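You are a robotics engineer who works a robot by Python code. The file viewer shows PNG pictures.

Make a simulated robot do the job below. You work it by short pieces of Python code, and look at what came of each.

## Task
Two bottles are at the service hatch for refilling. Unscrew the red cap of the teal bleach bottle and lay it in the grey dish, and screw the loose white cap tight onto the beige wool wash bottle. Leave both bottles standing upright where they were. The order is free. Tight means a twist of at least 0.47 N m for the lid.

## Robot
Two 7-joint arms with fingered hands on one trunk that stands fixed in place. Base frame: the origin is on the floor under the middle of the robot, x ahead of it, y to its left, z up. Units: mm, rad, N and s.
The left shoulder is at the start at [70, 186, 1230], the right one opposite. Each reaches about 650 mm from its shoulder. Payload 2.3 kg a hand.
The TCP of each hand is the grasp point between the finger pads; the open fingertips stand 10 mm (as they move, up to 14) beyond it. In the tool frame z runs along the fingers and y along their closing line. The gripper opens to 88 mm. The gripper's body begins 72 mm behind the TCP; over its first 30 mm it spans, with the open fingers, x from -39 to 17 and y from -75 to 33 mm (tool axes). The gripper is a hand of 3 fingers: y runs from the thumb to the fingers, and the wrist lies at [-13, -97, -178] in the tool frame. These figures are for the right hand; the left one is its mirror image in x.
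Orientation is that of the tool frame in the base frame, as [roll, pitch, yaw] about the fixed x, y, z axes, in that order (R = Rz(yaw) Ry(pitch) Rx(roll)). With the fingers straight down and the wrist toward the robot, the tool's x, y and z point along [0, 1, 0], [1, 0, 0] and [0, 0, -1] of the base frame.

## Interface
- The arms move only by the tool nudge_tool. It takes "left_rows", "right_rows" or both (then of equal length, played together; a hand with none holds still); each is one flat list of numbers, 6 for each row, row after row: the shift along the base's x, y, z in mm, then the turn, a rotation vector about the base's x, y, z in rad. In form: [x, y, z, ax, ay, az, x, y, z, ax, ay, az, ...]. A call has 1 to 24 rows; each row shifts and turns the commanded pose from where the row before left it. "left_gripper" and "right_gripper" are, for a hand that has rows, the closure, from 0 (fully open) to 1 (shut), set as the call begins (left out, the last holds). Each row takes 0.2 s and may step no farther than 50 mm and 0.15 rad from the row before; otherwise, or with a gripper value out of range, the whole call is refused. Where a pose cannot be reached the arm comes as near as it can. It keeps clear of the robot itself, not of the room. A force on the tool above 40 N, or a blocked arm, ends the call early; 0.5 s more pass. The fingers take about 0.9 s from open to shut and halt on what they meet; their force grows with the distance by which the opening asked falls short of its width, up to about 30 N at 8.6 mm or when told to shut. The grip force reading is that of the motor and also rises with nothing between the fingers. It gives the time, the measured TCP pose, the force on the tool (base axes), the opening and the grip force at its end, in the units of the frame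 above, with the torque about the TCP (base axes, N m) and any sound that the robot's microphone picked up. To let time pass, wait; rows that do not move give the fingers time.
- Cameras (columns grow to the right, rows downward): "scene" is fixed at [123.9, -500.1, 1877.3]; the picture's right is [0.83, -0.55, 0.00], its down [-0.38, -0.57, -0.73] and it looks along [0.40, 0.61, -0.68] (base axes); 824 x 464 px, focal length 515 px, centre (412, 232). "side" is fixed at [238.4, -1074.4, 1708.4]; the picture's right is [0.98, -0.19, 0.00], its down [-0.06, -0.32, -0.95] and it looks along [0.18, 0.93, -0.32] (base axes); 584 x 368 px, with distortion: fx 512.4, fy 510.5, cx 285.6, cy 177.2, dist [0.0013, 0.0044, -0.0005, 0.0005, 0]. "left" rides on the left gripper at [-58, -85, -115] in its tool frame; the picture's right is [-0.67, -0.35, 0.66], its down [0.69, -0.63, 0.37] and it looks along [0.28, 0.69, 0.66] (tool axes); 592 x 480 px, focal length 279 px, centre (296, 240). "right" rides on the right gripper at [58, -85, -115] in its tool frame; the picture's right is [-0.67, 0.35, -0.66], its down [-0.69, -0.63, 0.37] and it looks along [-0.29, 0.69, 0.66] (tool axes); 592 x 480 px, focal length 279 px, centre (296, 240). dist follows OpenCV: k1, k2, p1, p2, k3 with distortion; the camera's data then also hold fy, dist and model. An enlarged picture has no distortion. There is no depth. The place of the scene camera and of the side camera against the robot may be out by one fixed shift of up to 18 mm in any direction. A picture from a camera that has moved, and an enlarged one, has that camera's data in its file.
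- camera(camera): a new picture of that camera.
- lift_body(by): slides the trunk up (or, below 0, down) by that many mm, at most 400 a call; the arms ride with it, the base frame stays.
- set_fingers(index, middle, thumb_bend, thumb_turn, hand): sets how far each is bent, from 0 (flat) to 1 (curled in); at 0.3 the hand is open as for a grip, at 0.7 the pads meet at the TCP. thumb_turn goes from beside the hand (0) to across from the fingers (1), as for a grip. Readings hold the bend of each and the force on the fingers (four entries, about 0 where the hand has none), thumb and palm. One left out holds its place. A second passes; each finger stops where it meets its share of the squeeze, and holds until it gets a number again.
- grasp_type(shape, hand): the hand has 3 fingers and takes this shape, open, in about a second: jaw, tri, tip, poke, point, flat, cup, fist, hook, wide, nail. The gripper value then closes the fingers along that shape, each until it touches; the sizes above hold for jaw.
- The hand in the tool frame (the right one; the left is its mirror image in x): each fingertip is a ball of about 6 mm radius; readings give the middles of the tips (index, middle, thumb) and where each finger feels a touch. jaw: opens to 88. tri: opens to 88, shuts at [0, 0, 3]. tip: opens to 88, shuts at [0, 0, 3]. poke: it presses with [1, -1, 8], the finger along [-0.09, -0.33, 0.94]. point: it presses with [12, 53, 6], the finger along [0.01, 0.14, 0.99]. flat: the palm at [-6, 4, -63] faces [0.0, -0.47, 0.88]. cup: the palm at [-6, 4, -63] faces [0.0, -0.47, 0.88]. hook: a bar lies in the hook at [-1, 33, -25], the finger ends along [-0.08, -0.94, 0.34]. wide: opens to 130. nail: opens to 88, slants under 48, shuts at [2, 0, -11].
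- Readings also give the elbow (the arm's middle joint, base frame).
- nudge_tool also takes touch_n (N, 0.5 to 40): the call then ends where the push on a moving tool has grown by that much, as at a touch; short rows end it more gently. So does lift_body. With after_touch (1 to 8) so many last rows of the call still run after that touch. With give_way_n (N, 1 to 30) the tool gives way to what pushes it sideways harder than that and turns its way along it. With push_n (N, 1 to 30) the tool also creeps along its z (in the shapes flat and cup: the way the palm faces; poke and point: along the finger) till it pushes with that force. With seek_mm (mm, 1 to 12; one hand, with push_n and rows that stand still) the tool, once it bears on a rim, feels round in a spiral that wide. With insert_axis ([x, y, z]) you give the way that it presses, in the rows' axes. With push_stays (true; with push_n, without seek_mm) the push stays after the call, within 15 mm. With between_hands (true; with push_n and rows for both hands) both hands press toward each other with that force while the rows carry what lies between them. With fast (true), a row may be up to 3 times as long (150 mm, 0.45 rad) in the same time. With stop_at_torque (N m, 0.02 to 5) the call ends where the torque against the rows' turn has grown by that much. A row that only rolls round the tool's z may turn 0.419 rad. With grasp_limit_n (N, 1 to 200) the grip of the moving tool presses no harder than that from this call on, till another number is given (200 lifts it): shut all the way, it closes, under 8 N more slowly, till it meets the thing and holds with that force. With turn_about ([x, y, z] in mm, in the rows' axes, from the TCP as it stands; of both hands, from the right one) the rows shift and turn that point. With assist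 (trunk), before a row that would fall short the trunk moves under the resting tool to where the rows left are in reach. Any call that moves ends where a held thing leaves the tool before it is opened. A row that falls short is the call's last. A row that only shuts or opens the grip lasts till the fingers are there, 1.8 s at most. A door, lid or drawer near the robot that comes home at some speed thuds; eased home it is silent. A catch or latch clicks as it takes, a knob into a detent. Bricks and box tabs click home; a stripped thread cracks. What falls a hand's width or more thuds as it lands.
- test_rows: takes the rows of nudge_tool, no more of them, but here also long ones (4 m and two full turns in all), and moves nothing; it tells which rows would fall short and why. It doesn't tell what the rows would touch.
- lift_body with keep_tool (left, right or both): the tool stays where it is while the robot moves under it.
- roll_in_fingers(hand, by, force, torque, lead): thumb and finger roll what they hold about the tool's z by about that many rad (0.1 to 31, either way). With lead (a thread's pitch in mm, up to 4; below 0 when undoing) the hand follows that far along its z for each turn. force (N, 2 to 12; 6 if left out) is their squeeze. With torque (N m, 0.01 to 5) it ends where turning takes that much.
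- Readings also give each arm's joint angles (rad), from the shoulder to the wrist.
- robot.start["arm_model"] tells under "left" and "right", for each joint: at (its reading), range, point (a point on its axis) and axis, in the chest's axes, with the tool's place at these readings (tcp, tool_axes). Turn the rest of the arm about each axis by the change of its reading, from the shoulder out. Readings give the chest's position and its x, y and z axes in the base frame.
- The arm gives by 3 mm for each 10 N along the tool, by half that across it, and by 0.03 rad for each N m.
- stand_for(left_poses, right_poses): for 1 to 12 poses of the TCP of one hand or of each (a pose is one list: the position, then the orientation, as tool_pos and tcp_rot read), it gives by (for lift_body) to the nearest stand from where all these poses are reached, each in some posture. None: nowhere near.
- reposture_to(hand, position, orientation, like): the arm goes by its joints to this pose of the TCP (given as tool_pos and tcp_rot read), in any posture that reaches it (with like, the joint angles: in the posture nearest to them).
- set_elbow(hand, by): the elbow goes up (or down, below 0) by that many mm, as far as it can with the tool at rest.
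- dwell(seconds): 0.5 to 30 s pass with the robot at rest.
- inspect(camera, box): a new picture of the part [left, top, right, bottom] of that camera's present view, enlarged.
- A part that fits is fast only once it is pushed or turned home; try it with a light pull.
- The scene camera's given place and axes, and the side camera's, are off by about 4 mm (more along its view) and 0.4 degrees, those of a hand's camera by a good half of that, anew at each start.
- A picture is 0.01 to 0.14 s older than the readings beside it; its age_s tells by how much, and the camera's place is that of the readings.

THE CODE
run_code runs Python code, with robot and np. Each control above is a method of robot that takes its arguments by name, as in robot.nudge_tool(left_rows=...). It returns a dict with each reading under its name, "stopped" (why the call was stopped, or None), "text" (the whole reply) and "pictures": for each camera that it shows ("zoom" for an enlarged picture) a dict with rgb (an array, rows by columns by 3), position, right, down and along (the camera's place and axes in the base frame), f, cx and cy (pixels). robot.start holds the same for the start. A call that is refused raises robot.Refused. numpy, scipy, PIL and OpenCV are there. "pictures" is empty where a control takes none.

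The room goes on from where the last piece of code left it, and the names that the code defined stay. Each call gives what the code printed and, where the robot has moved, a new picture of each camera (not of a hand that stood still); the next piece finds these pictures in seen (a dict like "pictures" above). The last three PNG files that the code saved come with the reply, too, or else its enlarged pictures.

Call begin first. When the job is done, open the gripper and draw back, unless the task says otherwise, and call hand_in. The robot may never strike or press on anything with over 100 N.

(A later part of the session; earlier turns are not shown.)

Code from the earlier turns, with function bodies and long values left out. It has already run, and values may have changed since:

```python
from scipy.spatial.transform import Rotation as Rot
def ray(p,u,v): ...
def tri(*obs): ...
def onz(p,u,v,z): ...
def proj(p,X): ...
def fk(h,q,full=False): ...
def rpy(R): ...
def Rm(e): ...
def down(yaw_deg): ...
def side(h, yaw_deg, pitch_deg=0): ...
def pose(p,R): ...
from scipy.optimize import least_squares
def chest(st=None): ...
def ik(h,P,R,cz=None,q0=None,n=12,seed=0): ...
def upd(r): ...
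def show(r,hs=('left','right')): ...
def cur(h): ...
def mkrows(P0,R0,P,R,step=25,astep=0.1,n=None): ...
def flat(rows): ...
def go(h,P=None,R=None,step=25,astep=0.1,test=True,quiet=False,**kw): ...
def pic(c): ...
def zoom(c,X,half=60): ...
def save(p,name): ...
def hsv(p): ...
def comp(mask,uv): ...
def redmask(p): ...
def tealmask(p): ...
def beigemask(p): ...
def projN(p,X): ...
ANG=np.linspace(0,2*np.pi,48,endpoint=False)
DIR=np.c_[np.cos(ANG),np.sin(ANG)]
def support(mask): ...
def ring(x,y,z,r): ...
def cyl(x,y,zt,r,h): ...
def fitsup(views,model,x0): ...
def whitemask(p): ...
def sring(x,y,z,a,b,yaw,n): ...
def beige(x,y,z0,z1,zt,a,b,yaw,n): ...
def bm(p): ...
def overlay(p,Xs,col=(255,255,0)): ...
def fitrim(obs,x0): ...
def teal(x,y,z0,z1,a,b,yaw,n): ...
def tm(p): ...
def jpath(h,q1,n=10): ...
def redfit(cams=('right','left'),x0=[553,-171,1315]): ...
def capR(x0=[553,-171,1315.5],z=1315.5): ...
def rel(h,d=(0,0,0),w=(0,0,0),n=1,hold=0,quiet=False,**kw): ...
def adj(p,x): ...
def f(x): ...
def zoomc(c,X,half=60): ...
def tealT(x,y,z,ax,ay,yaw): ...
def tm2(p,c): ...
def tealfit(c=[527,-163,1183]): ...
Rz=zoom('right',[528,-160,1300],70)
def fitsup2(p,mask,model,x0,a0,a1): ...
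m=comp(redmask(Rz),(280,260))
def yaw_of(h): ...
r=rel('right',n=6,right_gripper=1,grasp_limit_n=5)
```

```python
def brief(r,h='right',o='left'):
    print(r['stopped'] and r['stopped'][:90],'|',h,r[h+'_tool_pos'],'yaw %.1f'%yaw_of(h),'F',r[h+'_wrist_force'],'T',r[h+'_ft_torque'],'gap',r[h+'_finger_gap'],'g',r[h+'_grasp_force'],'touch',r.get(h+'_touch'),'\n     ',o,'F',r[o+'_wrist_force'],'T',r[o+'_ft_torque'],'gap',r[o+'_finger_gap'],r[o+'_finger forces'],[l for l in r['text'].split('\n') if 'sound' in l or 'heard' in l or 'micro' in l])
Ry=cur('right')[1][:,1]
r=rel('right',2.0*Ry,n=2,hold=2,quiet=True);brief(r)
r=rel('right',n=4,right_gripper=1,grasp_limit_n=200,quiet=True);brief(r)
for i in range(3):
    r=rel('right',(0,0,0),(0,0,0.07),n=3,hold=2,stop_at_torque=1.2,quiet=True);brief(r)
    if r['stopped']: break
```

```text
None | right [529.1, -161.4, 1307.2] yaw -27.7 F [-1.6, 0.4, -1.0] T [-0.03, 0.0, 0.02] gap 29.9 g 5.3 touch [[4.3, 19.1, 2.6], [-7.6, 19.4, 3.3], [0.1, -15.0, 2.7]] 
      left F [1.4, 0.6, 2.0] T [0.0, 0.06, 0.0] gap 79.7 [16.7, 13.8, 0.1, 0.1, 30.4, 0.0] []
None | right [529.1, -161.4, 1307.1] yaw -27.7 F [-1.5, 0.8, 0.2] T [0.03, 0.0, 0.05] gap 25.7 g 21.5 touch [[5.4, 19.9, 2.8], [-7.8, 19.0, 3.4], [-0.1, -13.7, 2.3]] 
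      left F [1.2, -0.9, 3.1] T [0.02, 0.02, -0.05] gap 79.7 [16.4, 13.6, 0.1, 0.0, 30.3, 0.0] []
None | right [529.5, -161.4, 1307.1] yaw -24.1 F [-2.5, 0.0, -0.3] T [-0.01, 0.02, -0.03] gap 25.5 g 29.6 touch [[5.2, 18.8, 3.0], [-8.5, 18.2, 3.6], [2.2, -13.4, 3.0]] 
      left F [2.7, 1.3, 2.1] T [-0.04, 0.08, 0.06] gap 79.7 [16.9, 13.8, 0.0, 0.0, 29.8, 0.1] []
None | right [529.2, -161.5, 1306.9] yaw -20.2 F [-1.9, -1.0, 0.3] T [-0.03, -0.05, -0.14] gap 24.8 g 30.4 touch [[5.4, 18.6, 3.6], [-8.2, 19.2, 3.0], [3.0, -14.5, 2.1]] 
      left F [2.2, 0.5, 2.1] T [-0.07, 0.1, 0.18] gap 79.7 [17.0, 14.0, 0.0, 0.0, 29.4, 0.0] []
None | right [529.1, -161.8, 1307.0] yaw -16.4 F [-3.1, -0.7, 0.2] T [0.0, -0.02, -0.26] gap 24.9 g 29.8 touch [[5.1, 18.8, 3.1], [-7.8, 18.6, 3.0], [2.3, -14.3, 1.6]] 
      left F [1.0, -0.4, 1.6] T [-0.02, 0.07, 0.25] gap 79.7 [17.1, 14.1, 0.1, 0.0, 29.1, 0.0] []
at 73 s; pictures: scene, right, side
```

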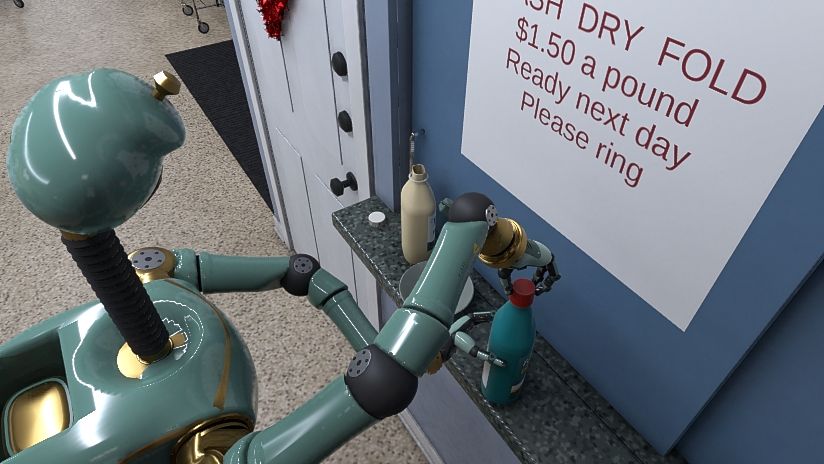

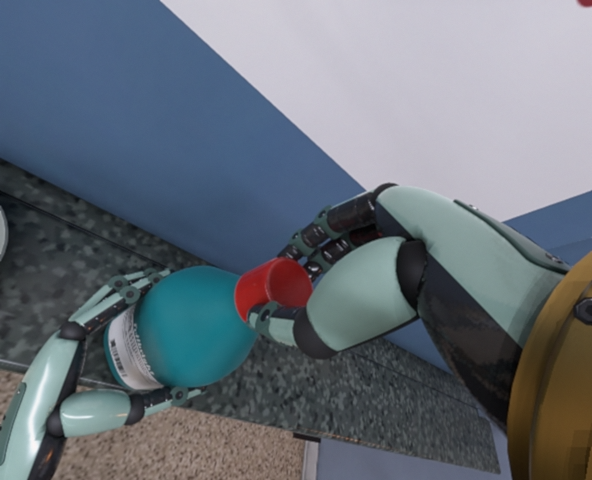

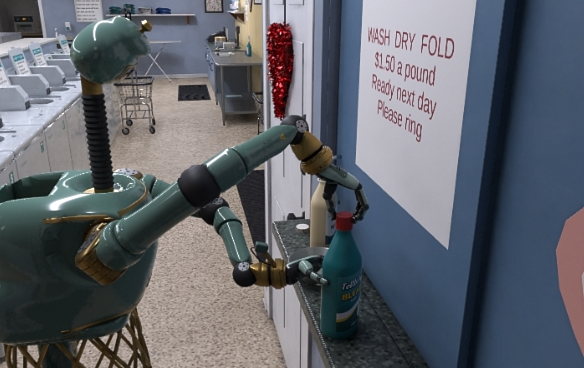

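```python
for i in range(7):
    r=rel('right',(0,0,0),(0,0,0.07),n=3,hold=2,stop_at_torque=1.0,quiet=True);brief(r)
    if r['stopped'] or abs(r['right_ft_torque'][2])>1.0: break
```

```text
None | right [529.1, -161.9, 1307.1] yaw -12.8 F [-2.0, -0.9, 0.3] T [-0.03, 0.01, -0.37] gap 24.8 g 30.5 touch [[5.3, 18.8, 3.2], [-6.9, 19.4, 3.4], [4.3, -13.4, 2.3]] 
      left F [0.8, 0.7, 1.3] T [-0.02, 0.08, 0.35] gap 79.7 [16.8, 14.1, 0.0, 0.1, 29.0, 0.0] []
None | right [526.0, -162.5, 1306.2] yaw -8.8 F [-1.2, -1.6, -0.5] T [0.01, 0.0, -0.57] gap 24.6 g 30.1 touch [[4.9, 18.5, 3.2], [-7.9, 18.8, 2.6], [3.7, -13.5, 1.4]] 
      left F [0.6, -0.3, 2.8] T [-0.01, 0.1, 0.52] gap 79.7 [16.5, 13.9, 0.1, 0.0, 29.4, 0.0] []
None | right [529.9, -159.9, 1305.6] yaw -3.7 F [-0.6, 3.3, -0.1] T [0.09, -0.19, 0.03] gap 23.8 g 30.2 touch [[4.0, 16.1, 1.6], [-6.3, 19.9, 3.4], [-14.2, -14.1, 0.0]] 
      left F [2.3, -3.2, 3.8] T [0.04, 0.05, 0.05] gap 79.7 [14.5, 14.1, 0.0, 0.0, 29.4, 0.0] []
None | right [528.4, -162.5, 1307.3] yaw 0.4 F [-2.3, -0.5, 0.4] T [0.05, 0.04, 0.13] gap 25.5 g 29.8 touch [[4.0, 19.3, 3.0], [-7.7, 18.8, 3.6], [0.8, -15.4, 3.0]] 
      left F [2.4, 1.4, 2.2] T [-0.01, 0.07, -0.1] gap 79.8 [15.9, 14.3, 0.0, 0.1, 28.6, 0.0] []
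None | right [527.1, -161.9, 1305.9] yaw 4.2 F [-2.3, -2.8, 0.1] T [-0.01, 0.02, 0.03] gap 25.2 g 29.9 touch [[4.2, 19.4, 3.2], [-8.4, 19.2, 3.6], [1.9, -14.8, 2.6]] 
      left F [0.5, 2.2, 1.2] T [-0.06, 0.05, 0.0] gap 80.0 [15.7, 13.8, 0.1, 0.0, 27.8, 0.0] []
None | right [527.2, -162.3, 1305.8] yaw 7.8 F [-1.8, -1.2, 0.4] T [-0.02, -0.05, -0.06] gap 25.2 g 30.3 touch [[3.4, 18.5, 3.2], [-8.7, 17.3, 3.1], [1.5, -15.4, 2.3]] 
      left F [1.8, 1.4, 1.0] T [-0.04, 0.07, 0.08] gap 80.0 [16.1, 14.2, 0.0, 0.0, 27.9, 0.0] []
None | right [527.7, -161.9, 1307.0] yaw 12.0 F [-1.1, -0.6, 0.5] T [0.0, -0.01, -0.05] gap 24.2 g 29.6 touch [[3.1, 19.2, 2.8], [-9.4, 19.4, 2.5], [0.5, -14.9, 2.2]] 
      left F [1.9, 0.4, 1.8] T [0.01, 0.02, 0.09] gap 80.0 [16.2, 13.7, 0.0, 0.1, 27.7, 0.1] []
at 81 s; pictures: scene, right, side
```

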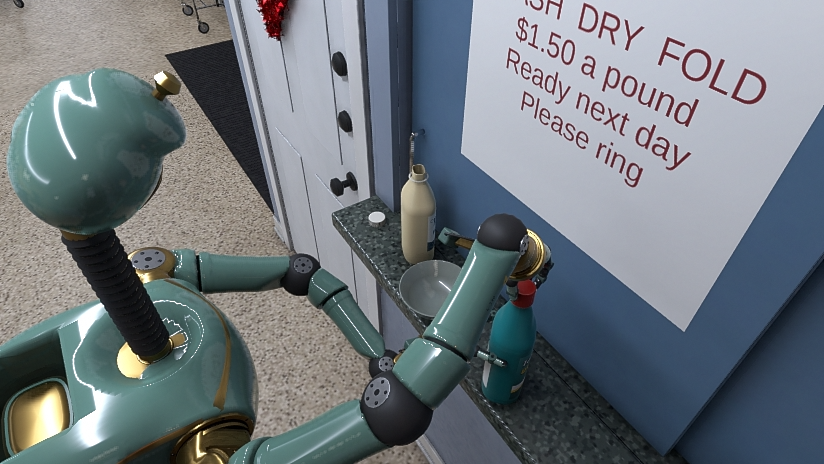

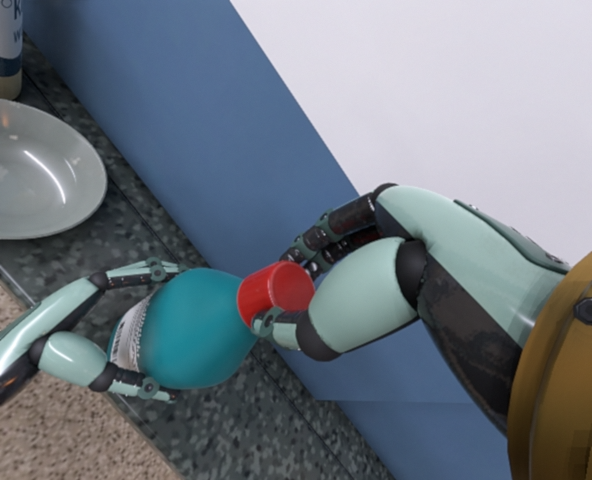

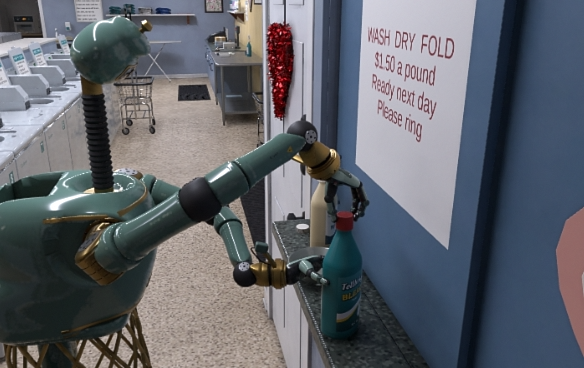

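```python
CAPC=np.array([528.2,-161.8,1307.0]);turned=np.radians(20)
def turn_to(h,yaw,P=None,astep=0.1,hold=1,**kw):
    P0,R0=cur(h);d=np.zeros(3) if P is None else np.array(P)-P0
    w=Rot.from_matrix(down(yaw)@R0.T).as_rotvec()
    if np.linalg.norm(w[:2])<0.012: w[:2]=0
    n=max(1,int(np.ceil(np.linalg.norm(w)/astep)))
    return rel(h,d,w,n=n,hold=hold,quiet=True,**kw)
def pulltest():
    z0=cur('right')[0][2]
    r=rel('right',(0,0,2.5),n=2,hold=3,quiet=True);fz=r['right_wrist_force'][2];fl=r['left_wrist_force'][2]
    print('   pull: dz %.1f Fz right %.1f left %.1f'%(cur('right')[0][2]-z0,fz,fl))
    return fz
def unstroke():
    global turned
    rel('right',n=2,right_gripper=0.45,quiet=True)
    turn_to('right',-28,CAPC,astep=0.14)
    r=rel('right',n=5,right_gripper=1,grasp_limit_n=12,quiet=True);brief(r)
    y0=yaw_of('right')
    r=turn_to('right',30,cur('right')[0]+[0,0,0.5],astep=0.08,hold=2,stop_at_torque=0.4);brief(r)
    turned+=np.radians(yaw_of('right')-y0);print('turned',np.degrees(turned))
r=turn_to('right',30,astep=0.08,hold=2,stop_at_torque=0.4);brief(r);turned+=np.radians(18)
for k in range(2):
    unstroke()
    fz=pulltest()
    if fz>-2: print('maybe free');break
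    rel('right',(0,0,-2.5),n=1,hold=1,quiet=True)
```

```text
None | right [528.0, -162.2, 1307.3] yaw 30.1 F [-3.0, -1.1, 0.8] T [-0.02, 0.02, -0.04] gap 24.2 g 30.0 touch [[2.6, 19.1, 2.6], [-9.0, 18.6, 2.8], [1.1, -16.0, 3.4]] 
      left F [4.0, 1.8, 0.4] T [-0.06, 0.02, 0.06] gap 82.7 [19.2, 13.7, 0.0, 0.0, 28.0, 0.0] []
None | right [526.6, -160.9, 1306.1] yaw -27.8 F [1.6, 0.4, 0.5] T [0.02, 0.01, -0.01] gap 29.0 g 8.9 touch [[3.3, 18.4, 3.2], [-8.2, 17.9, 3.6], [0.0, -16.2, 2.1]] 
      left F [0.4, 1.2, 0.9] T [-0.01, -0.07, -0.01] gap 81.6 [20.6, 12.2, 0.0, 0.1, 31.2, 0.1] []
None | right [528.8, -162.2, 1306.8] yaw 29.8 F [-2.4, -0.6, 1.4] T [-0.02, -0.04, -0.04] gap 29.0 g 12.1 touch [[3.5, 17.3, 3.0], [-7.9, 18.0, 3.8], [-0.6, -15.8, 1.9]] 
      left F [5.2, 1.5, 0.8] T [-0.04, -0.04, 0.04] gap 81.5 [22.7, 12.2, 0.0, 0.0, 30.5, 0.0] []
turned 95.6411670024348
   pull: dz 0.7 Fz right -5.0 left 2.0
None | right [528.9, -160.9, 1305.6] yaw -28.1 F [0.1, -0.5, -1.1] T [-0.04, -0.02, 0.02] gap 31.0 g 8.6 touch [[3.2, 19.0, 3.1], [-8.8, 19.9, 3.4], [0.3, -14.8, 2.2]] 
      left F [-0.4, 1.0, 1.8] T [0.01, -0.05, 0.0] gap 81.7 [21.0, 12.0, 0.0, 0.0, 32.0, 0.1] []
None | right [528.8, -161.7, 1306.4] yaw 29.8 F [-3.2, -0.1, 0.7] T [0.01, 0.02, -0.06] gap 29.3 g 11.7 touch [[2.7, 17.3, 3.4], [-8.9, 19.5, 3.5], [-1.2, -15.3, 2.8]] 
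      left F [2.8, -1.0, 1.8] T [-0.07, 0.08, 0.04] gap 80.3 [16.6, 13.8, 0.0, 0.1, 28.9, 0.1] []
turned 153.50983639758647
   pull: dz 1.1 Fz right -4.2 left 2.6
at 107 s; pictures: scene, right, side
```

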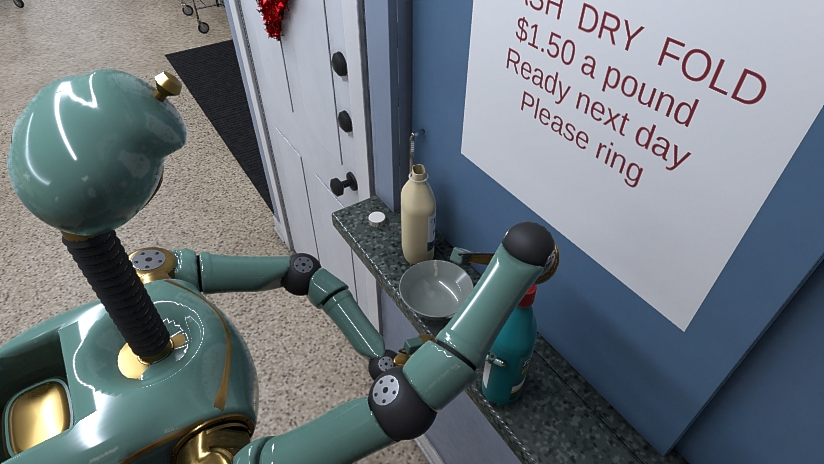

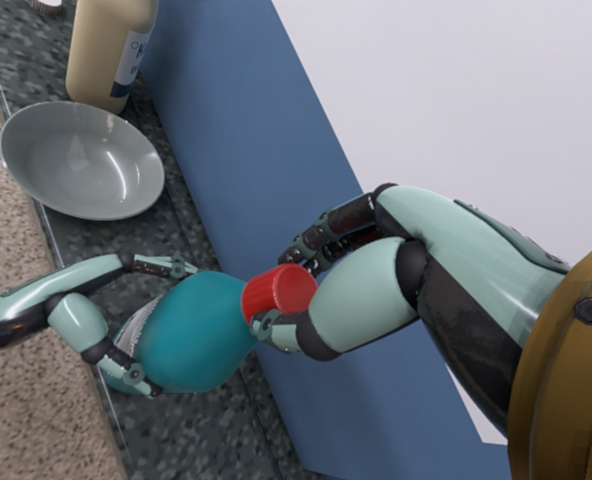

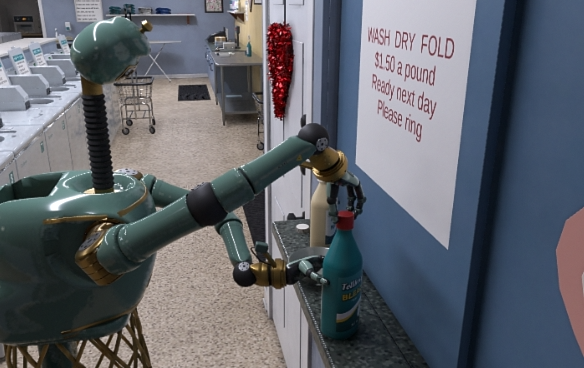

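```python
CAPC=np.array([527.4,-161.8,1307.5])
free=False
for k in range(5):
    CAPC[2]+=0.4
    unstroke()
    fz=pulltest()
    if fz>-2: print('maybe free');free=True;break
    rel('right',(0,0,-2.5),n=1,hold=1,quiet=True)
```

```text
None | right [526.7, -160.9, 1309.0] yaw -28.1 F [0.1, -1.0, 0.1] T [0.01, 0.0, 0.06] gap 30.3 g 11.9 touch [[4.0, 18.7, 2.5], [-9.3, 19.8, 3.1], [0.1, -13.7, 1.8]] 
      left F [-0.5, -0.6, 0.8] T [0.03, -0.12, 0.01] gap 81.9 [20.9, 11.3, 0.1, 0.1, 31.2, 0.1] []
None | right [527.5, -162.1, 1309.6] yaw 29.9 F [-2.3, -0.9, 1.8] T [-0.05, 0.06, -0.03] gap 29.4 g 11.3 touch [[3.8, 19.0, 1.7], [-9.4, 19.0, 3.0], [-0.7, -14.8, 2.9]] 
      left F [4.0, 2.0, 0.7] T [-0.02, -0.09, 0.07] gap 81.9 [21.9, 12.0, 0.0, 0.1, 29.2, 0.0] []
turned 211.43598407790086
   pull: dz 1.3 Fz right -3.0 left 2.5
None | right [526.4, -163.3, 1307.7] yaw -27.8 F [-0.3, 0.1, -1.2] T [-0.02, 0.03, 0.0] gap 30.5 g 12.1 touch [[3.5, 21.6, 2.7], [-8.2, 21.1, 3.1], [0.3, -13.4, 1.8]] 
      left F [0.0, 0.0, 1.3] T [0.03, -0.06, 0.01] gap 81.1 [19.5, 12.6, 0.1, 0.0, 31.5, 0.1] []
None | right [529.2, -163.6, 1308.5] yaw 30.3 F [-1.1, -2.6, 0.9] T [-0.04, 0.04, 0.02] gap 30.3 g 12.4 touch [[4.2, 20.3, 3.0], [-8.2, 19.8, 2.9], [-0.2, -13.8, 2.3]] 
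      left F [3.6, 2.0, 1.2] T [0.0, -0.01, 0.04] gap 81.1 [21.5, 12.7, 0.0, 0.0, 30.7, 0.0] []
turned 269.5343395344598
   pull: dz 2.0 Fz right -1.4 left 1.2
maybe free
at 129 s; pictures: scene, right, side
```

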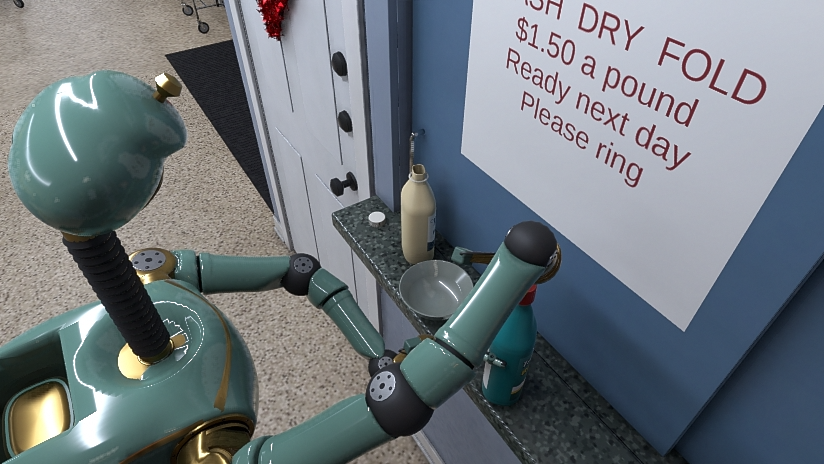

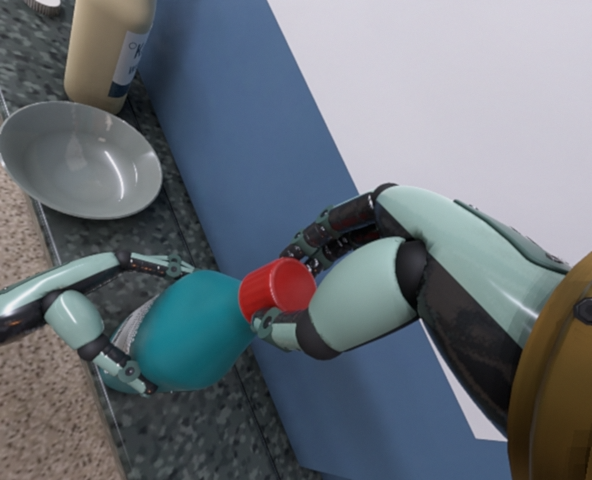

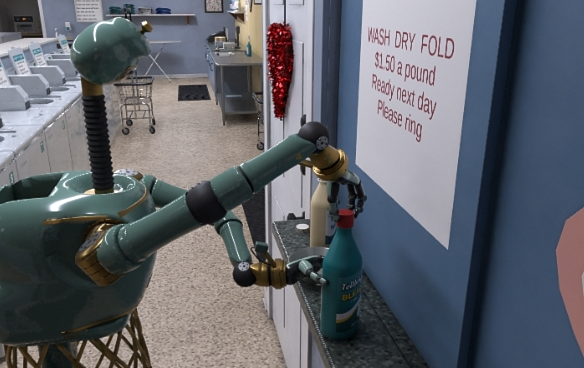

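```python
up=2.5
for i in range(3):
    r=rel('right',(0,0,1.5),n=1,hold=3,quiet=True);up+=1.5;brief(r)
    if r['right_wrist_force'][2]<-3.5: break
print(up)
```

```text
None | right [529.0, -162.5, 1313.7] yaw 30.1 F [-1.8, -1.8, 0.0] T [-0.02, 0.03, -0.01] gap 30.3 g 12.3 touch [[4.0, 19.6, 2.9], [-8.3, 19.9, 3.3], [0.5, -12.1, 1.6]] 
      left F [1.4, 2.3, 1.4] T [-0.04, 0.02, 0.03] gap 81.1 [21.2, 12.6, 0.0, 0.0, 31.3, 0.0] []
None | right [528.2, -163.4, 1314.6] yaw 30.1 F [-2.2, -1.7, -0.8] T [-0.02, 0.02, 0.01] gap 30.3 g 12.3 touch [[4.3, 19.4, 3.1], [-8.1, 20.0, 2.9], [0.1, -13.2, 2.0]] 
      left F [1.4, 1.6, 1.9] T [-0.05, 0.02, 0.0] gap 81.1 [20.9, 12.6, 0.0, 0.0, 31.2, 0.0] []
None | right [528.0, -164.6, 1315.5] yaw 30.1 F [-1.4, -1.2, -0.3] T [0.0, -0.03, -0.02] gap 29.6 g 11.9 touch [[3.2, 19.8, 2.8], [-7.7, 19.2, 2.9], [1.1, -14.1, 2.3]] 
      left F [1.1, 0.9, 1.8] T [-0.09, 0.04, 0.04] gap 81.2 [20.2, 12.6, 0.0, 0.0, 30.8, 0.1] []
7.0
at 132 s; pictures: scene, right, side
```

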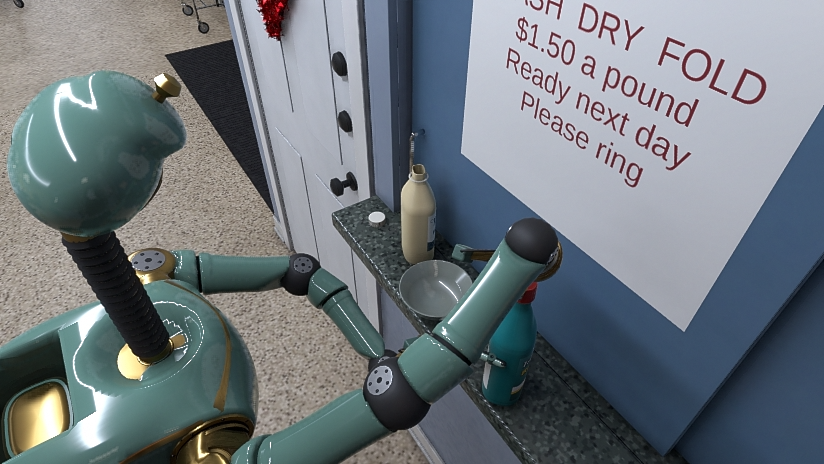

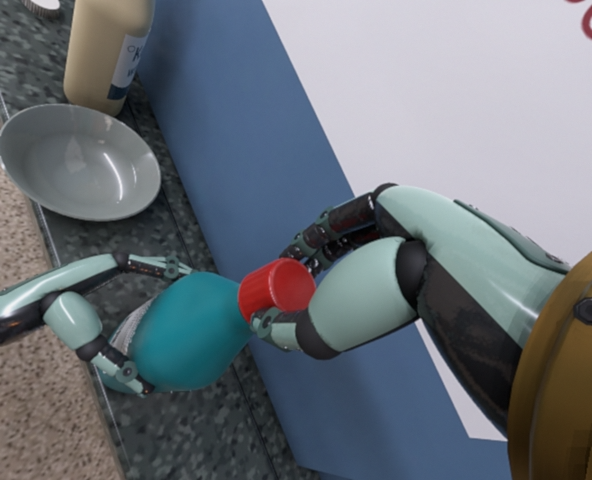

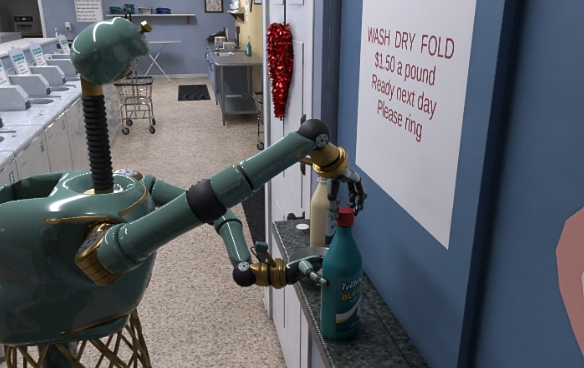

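```python
rows=[[0.3,0.3,2,0,0,0]]*2+[[0,0,1.5,0,0,-0.08]]*6+[[0,0,3,0,0,0]]*4
print(robot.test_rows(right_rows=flat(rows))['text'])
r=upd(robot.nudge_tool(right_rows=flat(rows),touch_n=4));brief(r);print(r['right_joint angles'])
Zs=zoomc('side',[528,-162,1310],30)
```

```text
every row is in reach
right fingertips at the last pose, as now bent (base frame): [[551.0, -156.0, 1337.0], [552.0, -171.0, 1337.0], [510.0, -162.0, 1338.0]]
None | right [527.9, -162.4, 1339.6] yaw 2.5 F [0.3, 0.2, -1.3] T [-0.02, -0.02, 0.0] gap 29.2 g 11.5 touch [[4.1, 20.2, 2.6], [-8.3, 19.9, 2.7], [1.2, -15.0, 1.4]] 
      left F [-0.8, -0.1, 1.4] T [-0.02, -0.01, -0.03] gap 81.2 [18.4, 12.2, 0.0, 0.1, 31.9, 0.0] []
[2.278, 0.291, 1.237, 0.689, -1.265, -1.403, 0.328]
at 134 s; pictures: scene, right, side, 172_zoom.png
```

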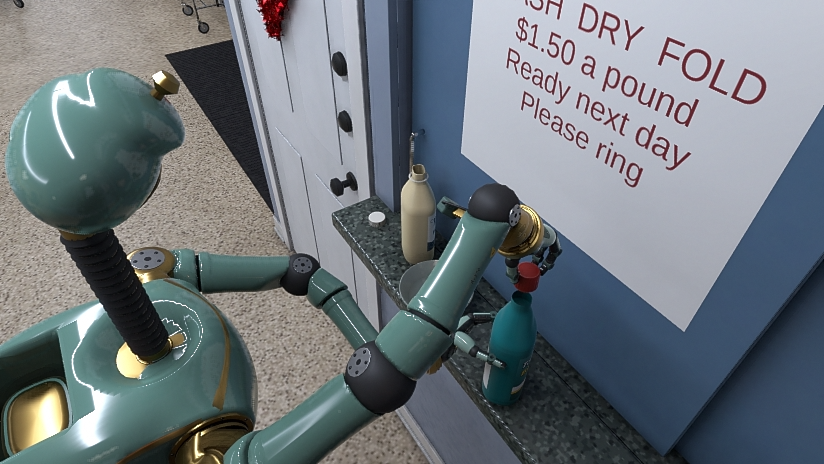

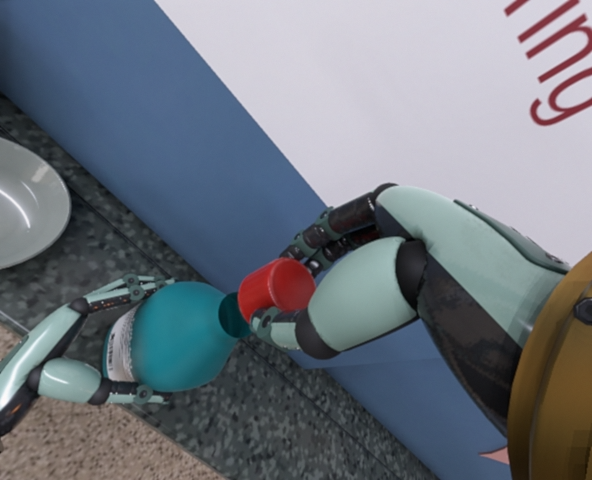

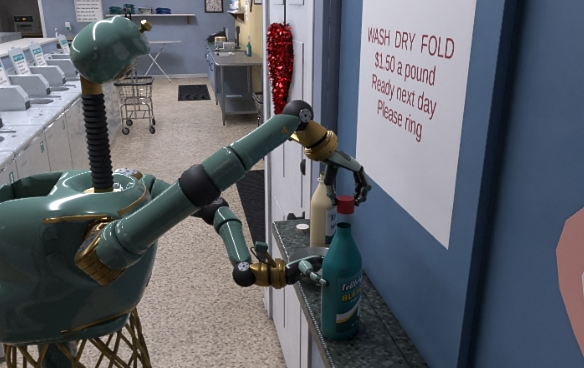

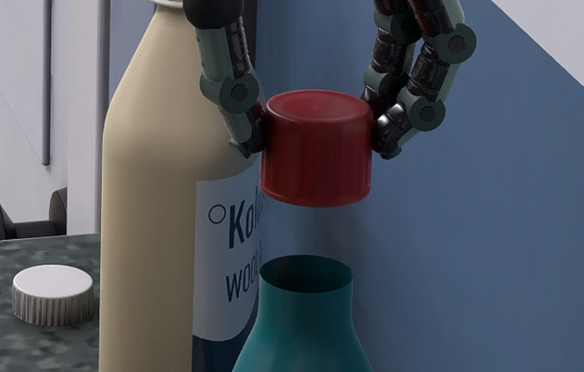

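```python
go('right',[400,-330,1375],down(-8))
def tealO(x,y,z,ax,ay,yaw=-48):
    X=np.r_[sring(0,0,1049.5,31.5,39,yaw,2.7),sring(0,0,1053.5,34.5,42,yaw,2.7),sring(0,0,1213,34.5,42,yaw,2.7),sring(0,0,1225,32,39,yaw,2.7),ring(0,0,1293,14)]-[0,0,1175]
    return X@Rot.from_rotvec(np.radians([ax,ay,0])).as_matrix().T+[x,y,z]
def tealfit2(c):
    ps=[zoomc('right',np.array(c)+[0,0,20],125),zoomc('side',c,75)]
    vs=[(p,support(comp(tealmask(p),proj(p,np.array(c)+[0,0,65])))) for p in ps]
    o=fitsup(vs,tealO,list(c)+[0,0]);print('teal pose',o[0].tolist(),o[1],'base',np.round(tealO(*o[0])[:72].mean(0),1))
    ims=[overlay(p,[tealO(*o[0])]) for p in ps]
    h=max(i.shape[0] for i in ims);save(np.hstack([np.pad(i,((0,h-i.shape[0]),(0,0),(0,0))) for i in ims]),'fitt')
    return o[0]
o=tealfit2([528,-161,1175])
r=rel('left',(0,0,10),n=5,hold=3)
r=rel('left',(26,-11,0),n=8,hold=4)
o=tealfit2([552,-171,1183])
```

```text
t 137.1 stopped: None chest [4.5, -4.8, 1276.2]
right pos [399.9, -330.4, 1375.8] rot [3.136, 0.0, 1.433] F [-0.9, 0.1, -0.9] T [0.02, 0.02, 0.01] gap 29.6 g 11.9 
    q [2.726, 0.932, 1.122, 1.255, -1.367, -1.656, 0.368] el [143.8, -356.0, 1414.0] ff [6.9, 4.8, 0.0, 0.0, 10.3, 0.1] tips [[5.0, 22.6, 3.2], [-9.1, 24.0, 3.2], [-0.4, -18.0, 2.7]]
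EXTRA ['left_touch: [[-6.1, 38.5, -10.7], [8.6, 42.9, 4.7], [0.5, -41.8, -6.8]]', 'right_touch: [[4.2, 19.6, 2.9], [-6.3, 21.4, 3.8], [-0.1, -14.1, 3.3]]', "right joints allow a turn about the tool's z of: [1.571, -0.873]"]
teal pose [528.9, -162.2, 1173.2, -0.3, 0.6] [1.2  1.41] base [ 527.6 -162.9 1047.7]
t 138.8 stopped: None chest [6.7, -5.6, 1277.0]
left pos [525.8, -158.8, 1185.2] rot [-0.244, 1.498, -1.148] F [-0.9, -0.4, -6.1] T [0.01, -0.01, -0.03] gap 81.1 g 29.6 
    q [1.401, -0.197, 1.25, 1.218, -0.243, 1.234, 0.424] el [284.5, 117.1, 1231.0] ff [19.2, 11.6, 0.0, 0.0, 31.0, 0.1] tips [[-4.5, 47.2, 2.8], [10.3, 46.8, 4.3], [2.0, -47.2, 2.3]]
EXTRA ['left_touch: [[-4.6, 39.6, -11.3], [11.2, 44.5, 3.4], [1.2, -41.6, -7.1]]', 'right_touch: [[4.7, 20.2, 3.5], [-6.5, 21.0, 2.2], [0.2, -13.9, 1.8]]', "left joints allow a turn about the tool's z of: [1.047, -2.793]"]
t 141.3 stopped: None chest [6.8, -5.8, 1277.0]
left pos [550.7, -171.9, 1184.9] rot [-0.244, 1.498, -1.148] F [0.0, -0.4, -6.3] T [0.03, 0.0, -0.03] gap 80.4 g 30.1 
    q [1.384, -0.3, 1.248, 0.944, -0.243, 1.066, 0.459] el [276.0, 99.3, 1229.7] ff [16.4, 14.1, 0.0, 0.1, 30.9, 0.0] tips [[-2.8, 47.3, 3.2], [11.4, 47.9, 3.9], [0.4, -44.2, 1.9]]
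EXTRA ['left_touch: [[-3.9, 40.7, -11.6], [11.0, 45.0, 4.3], [-0.1, -40.3, -6.9]]', 'right_touch: [[4.5, 20.2, 2.4], [-7.7, 20.8, 3.1], [1.1, -14.5, 1.6]]', "left joints allow a turn about the tool's z of: [0.349, -2.094]"]
teal pose [556.4, -173.3, 1178.6, 2.8, 4.4] [2.83 3.05] base [ 546.8 -167.2 1053.6]
at 141 s; pictures: scene, right, left, side, fitt.png
```

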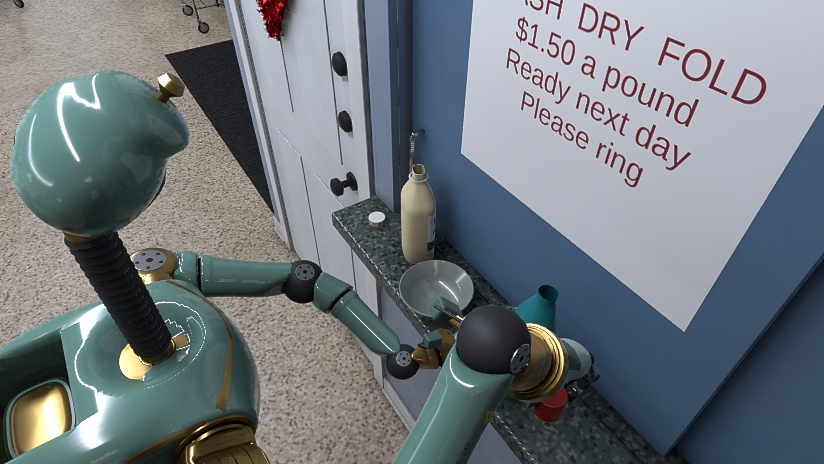

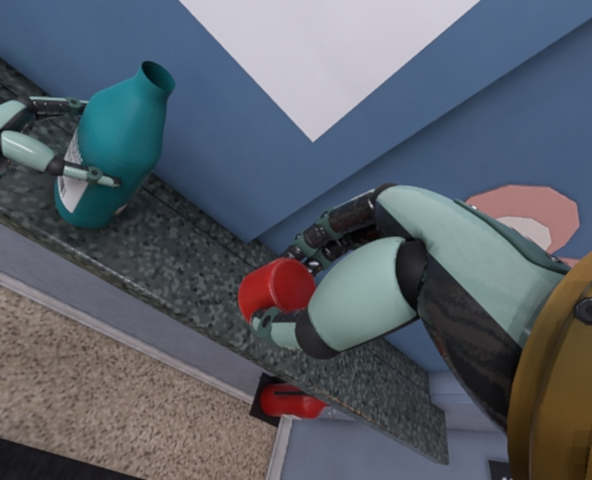

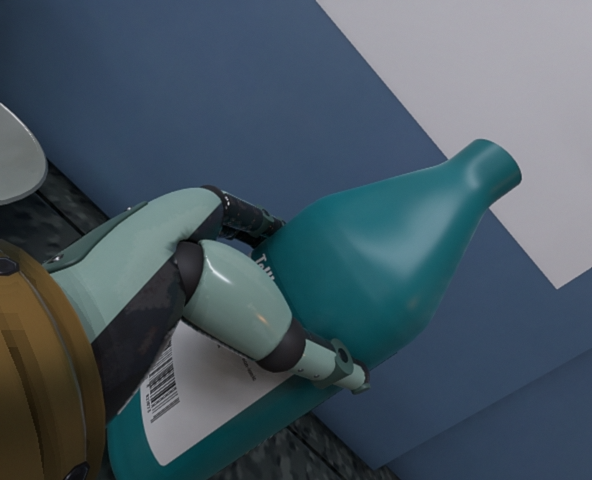

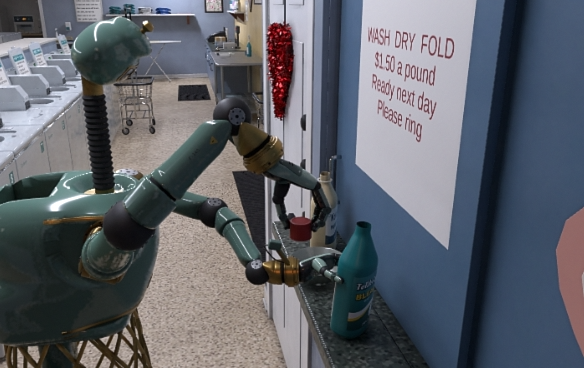

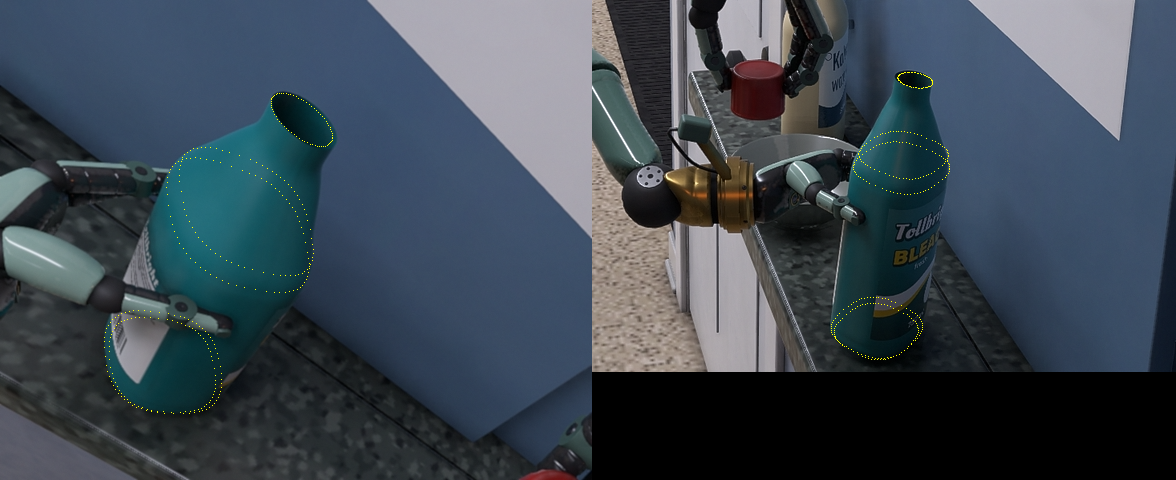

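```python
r=rel('left',(2,-1,0),np.radians([-3.2,-3.5,0])*0.45,n=3,hold=1)
r=rel('left',(0,0,-12),n=12,touch_n=5)
r=upd(robot.dwell(seconds=0.5));show(r,('left',))
o=tealfit2([554,-172,1176])
```

```text
t 143.3 stopped: None chest [6.8, -5.8, 1277.0]
left pos [553.3, -171.3, 1185.5] rot [-0.101, 1.46, -1.007] F [0.4, -0.3, -6.3] T [0.02, 0.0, 0.03] gap 81.4 g 29.7 
    q [1.365, -0.319, 1.234, 0.894, -0.293, 1.059, 0.518] el [274.2, 93.0, 1227.1] ff [19.0, 12.0, 0.0, 0.1, 31.5, 0.1] tips [[-4.3, 48.3, 3.2], [10.9, 47.1, 4.4], [2.4, -44.5, 2.3]]
EXTRA ['left_touch: [[-5.3, 38.8, -10.9], [10.9, 44.5, 4.4], [1.0, -40.4, -7.4]]', 'right_touch: [[4.6, 20.1, 3.3], [-6.8, 21.5, 2.5], [1.2, -13.9, 1.9]]', "left joints allow a turn about the tool's z of: [0.175, -2.094]"]
t 145.6 stopped: stopped in row 9 (left hand): the force on the tool changed by as much as was asked; the commanded pose now lies on the row's line, as far along as the tool got chest [7.4, -4.4, 1277.1]
left pos [554.2, -170.4, 1180.0] rot [-0.071, 1.461, -0.976] F [0.1, 0.3, -3.1] T [0.07, -0.02, 0.0] gap 81.7 g 30.0 
    q [1.342, -0.344, 1.218, 0.834, -0.309, 1.035, 0.541] el [269.9, 87.0, 1222.8] ff [19.0, 11.7, 0.0, 0.0, 30.5, 0.0] tips [[-4.3, 48.3, 3.2], [10.4, 47.8, 4.4], [-0.2, -45.9, 2.4]]
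EXTRA ['left_touch: [[-5.6, 38.4, -11.0], [10.1, 44.5, 4.0], [-0.4, -41.2, -7.2]]', 'right_touch: [[4.0, 20.4, 3.0], [-7.9, 21.0, 3.3], [0.3, -13.8, 2.2]]', "left joints allow a turn about the tool's z of: [0.175, -2.094]", "stopped in row 9 (left hand): the force on the tool changed by as much as was asked; the commanded pose now lies on the row's line, as far along as the tool got"]
t 146.1 stopped: None chest [7.3, -4.2, 1277.1]
left pos [554.0, -170.2, 1180.0] rot [-0.071, 1.461, -0.976] F [0.8, 0.2, -2.6] T [0.11, 0.0, 0.01] gap 80.5 g 30.1 
    q [1.342, -0.344, 1.218, 0.834, -0.309, 1.035, 0.541] el [269.9, 87.0, 1222.8] ff [15.3, 13.2, 0.1, 0.0, 28.7, 0.0] tips [[-4.1, 46.5, 3.7], [10.4, 47.8, 4.4], [0.3, -45.1, 2.1]]
EXTRA ['left_touch: [[-4.3, 39.4, -12.0], [11.0, 44.3, 3.5], [-0.5, -40.4, -7.1]]', 'right_touch: [[3.7, 19.8, 3.0], [-7.7, 22.2, 3.1], [-0.1, -13.6, 1.9]]']
teal pose [557.7, -174.2, 1174.6, 3.1, 3.4] [1.3  1.81] base [ 550.3 -167.4 1049.5]
at 146 s; pictures: scene, left, side, fitt.png
```

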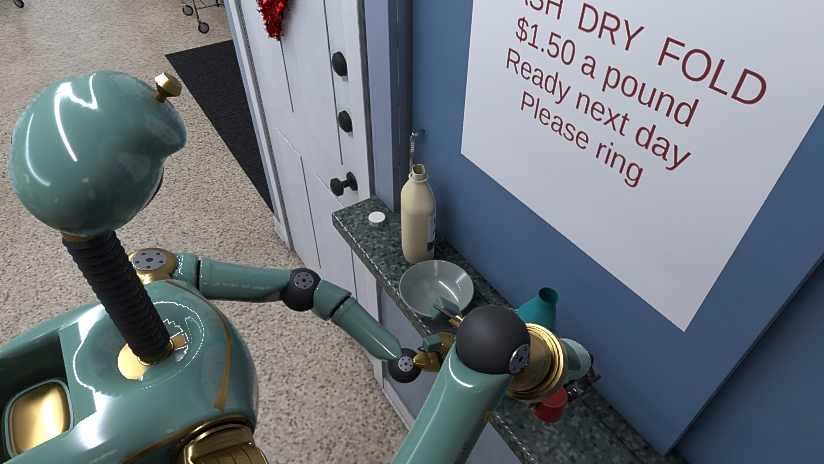

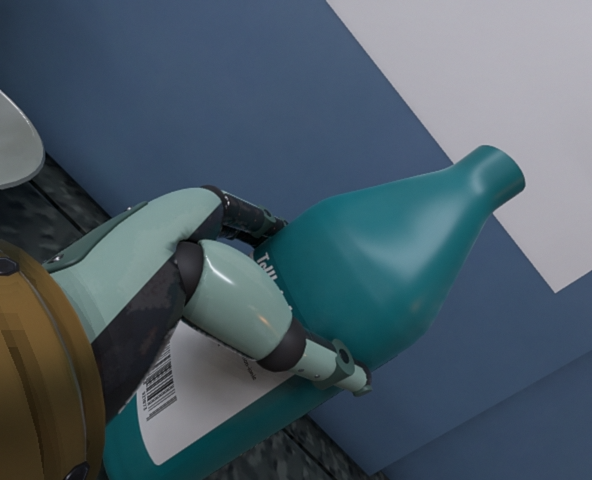

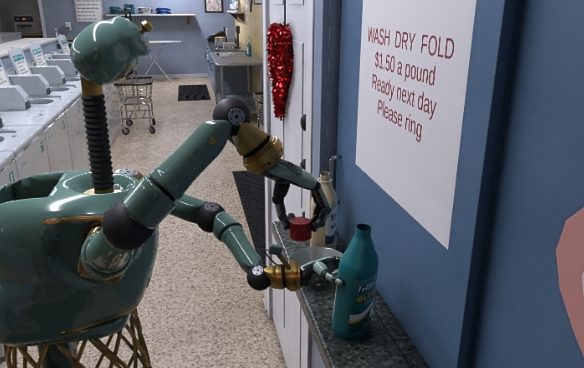

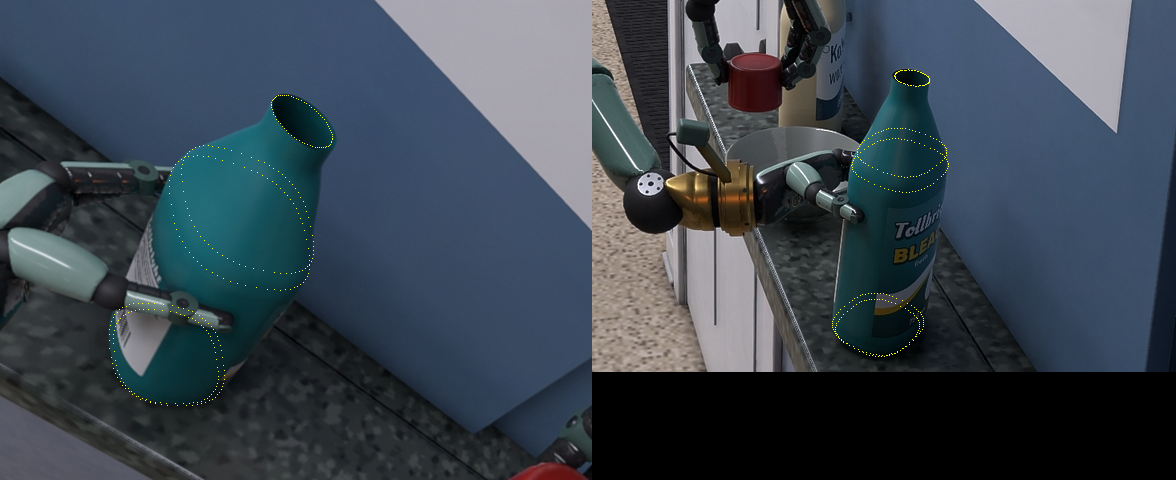

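```python
r=rel('left',(0,0,-2),n=2,hold=1,quiet=True)
r=rel('left',(-6.3,6.3,-2.5),n=8,hold=4)
o=tealfit2([551,-168,1175])
```

```text
t 149.3 stopped: None chest [6.5, -2.7, 1276.9]
left pos [545.6, -164.8, 1176.4] rot [-0.056, 1.459, -0.961] F [-0.6, 2.0, 0.4] T [0.09, -0.06, 0.03] gap 80.3 g 30.3 
    q [1.344, -0.302, 1.211, 0.925, -0.314, 1.089, 0.538] el [275.1, 96.7, 1220.7] ff [16.0, 14.0, 0.0, 0.0, 29.0, 0.1] tips [[-4.8, 47.2, 3.8], [8.9, 48.3, 4.3], [-0.5, -45.0, 3.0]]
EXTRA ['left_touch: [[-5.9, 40.0, -12.3], [9.0, 45.0, 4.7], [-0.4, -40.2, -6.9]]', 'right_touch: [[4.2, 20.9, 2.8], [-8.7, 21.3, 3.1], [0.1, -14.2, 2.4]]', "left joints allow a turn about the tool's z of: [0.349, -2.269]"]
teal pose [550.7, -168.2, 1174.1, -0.2, 0.4] [1.13 1.51] base [ 549.8 -168.6 1048.6]
at 149 s; pictures: scene, left, side, fitt.png
```

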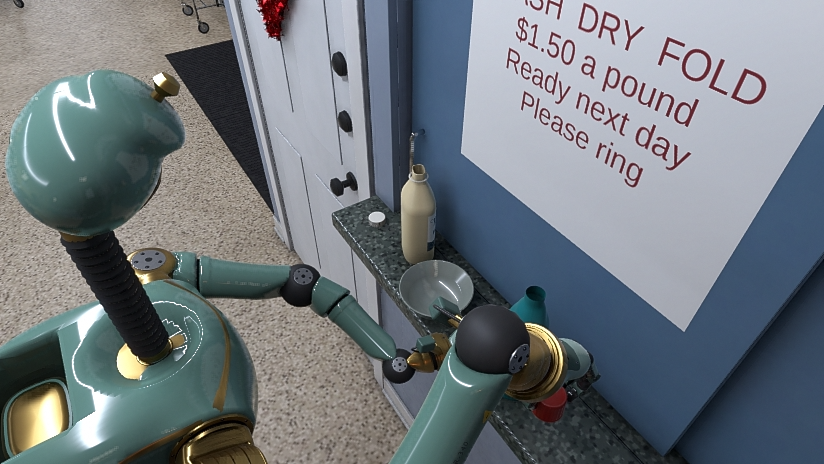

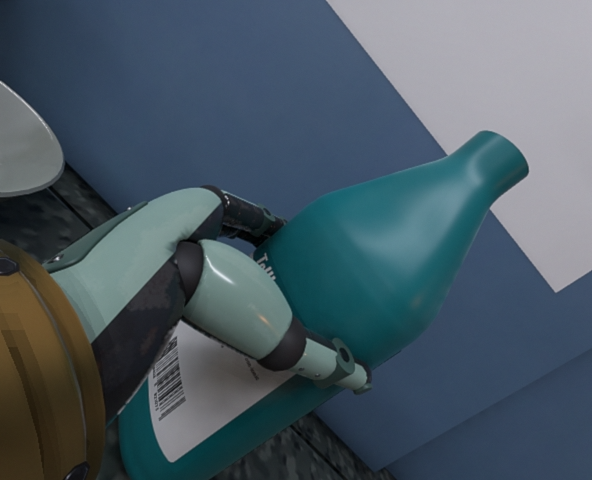

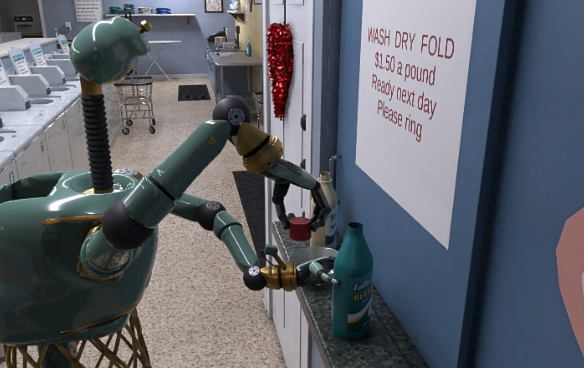

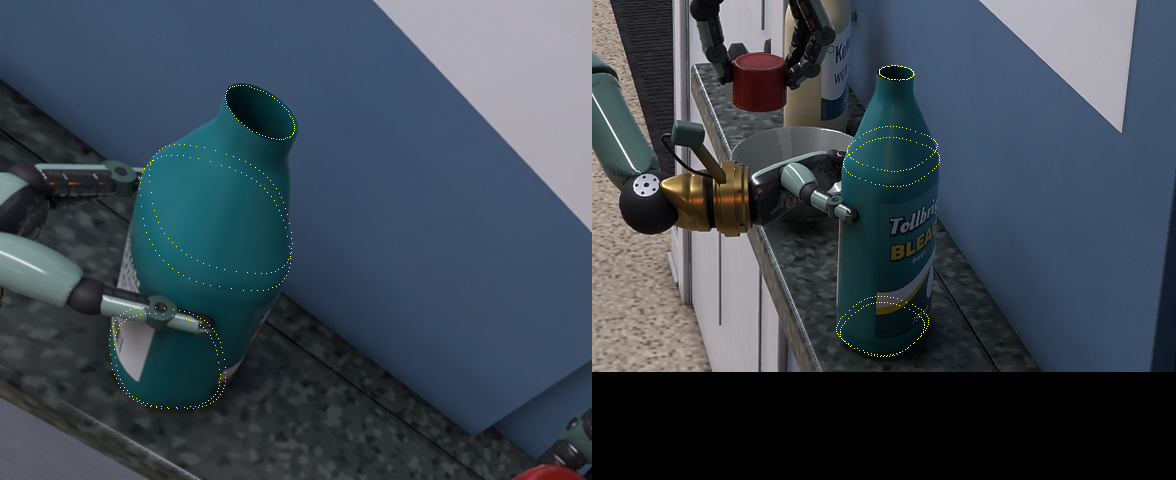

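```python
r=rel('left',n=3,left_gripper=1,grasp_limit_n=6,quiet=True)
r=rel('left',n=3,left_gripper=0.25,quiet=True)
r=rel('left',n=3,left_gripper=0.05)
P0,R0=cur('left');zd=R0[:,2].copy();zd[2]=0;zd/=np.linalg.norm(zd)
r=go('left',P0-85*zd+[0,0,12],step=8,touch_n=3)
o=tealfit2([551,-168,1175])
```

```text
t 154.1 stopped: None chest [7.4, -4.0, 1277.2]
left pos [546.5, -164.8, 1176.1] rot [-0.088, 1.458, -0.994] F [-0.2, -0.7, 0.2] T [0.03, 0.0, -0.02] gap 124.3 g 0.0 
    q [1.349, -0.293, 1.213, 0.939, -0.311, 1.093, 0.538] el [275.8, 99.5, 1225.4] ff [0.0, 0.0, 0.0, 0.0, 0.0, 0.1] tips [[-4.5, 67.4, -10.0], [10.1, 67.6, -8.6], [0.0, -69.1, -9.6]]
EXTRA ['right_touch: [[4.3, 19.6, 2.6], [-6.9, 20.6, 3.1], [0.4, -14.4, 2.5]]', "left joints allow a turn about the tool's z of: [0.349, -2.269]"]
t 158.6 stopped: None chest [6.3, -3.5, 1276.9]
left pos [493.6, -97.5, 1186.9] rot [-0.088, 1.458, -0.994] F [0.7, 1.2, 0.0] T [-0.03, -0.01, -0.02] gap 124.3 g 0.1 
    q [1.44, 0.059, 1.185, 1.649, -0.321, 1.438, 0.473] el [297.3, 180.5, 1236.1] ff [0.0, 0.0, 0.0, 0.0, 0.0, 0.1] tips [[-4.5, 67.4, -10.0], [10.1, 67.6, -8.6], [0.0, -69.1, -9.6]]
EXTRA ['right_touch: [[3.8, 20.1, 2.9], [-7.0, 20.0, 2.9], [1.5, -14.2, 3.2]]', "left joints allow a turn about the tool's z of: [3.665, -4.363]"]
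teal pose [550.2, -168.3, 1173.8, -0.3, 0.5] [1.13 1.84] base [ 549.1 -169.  1048.3]
at 159 s; pictures: scene, left, side, fitt.png
```

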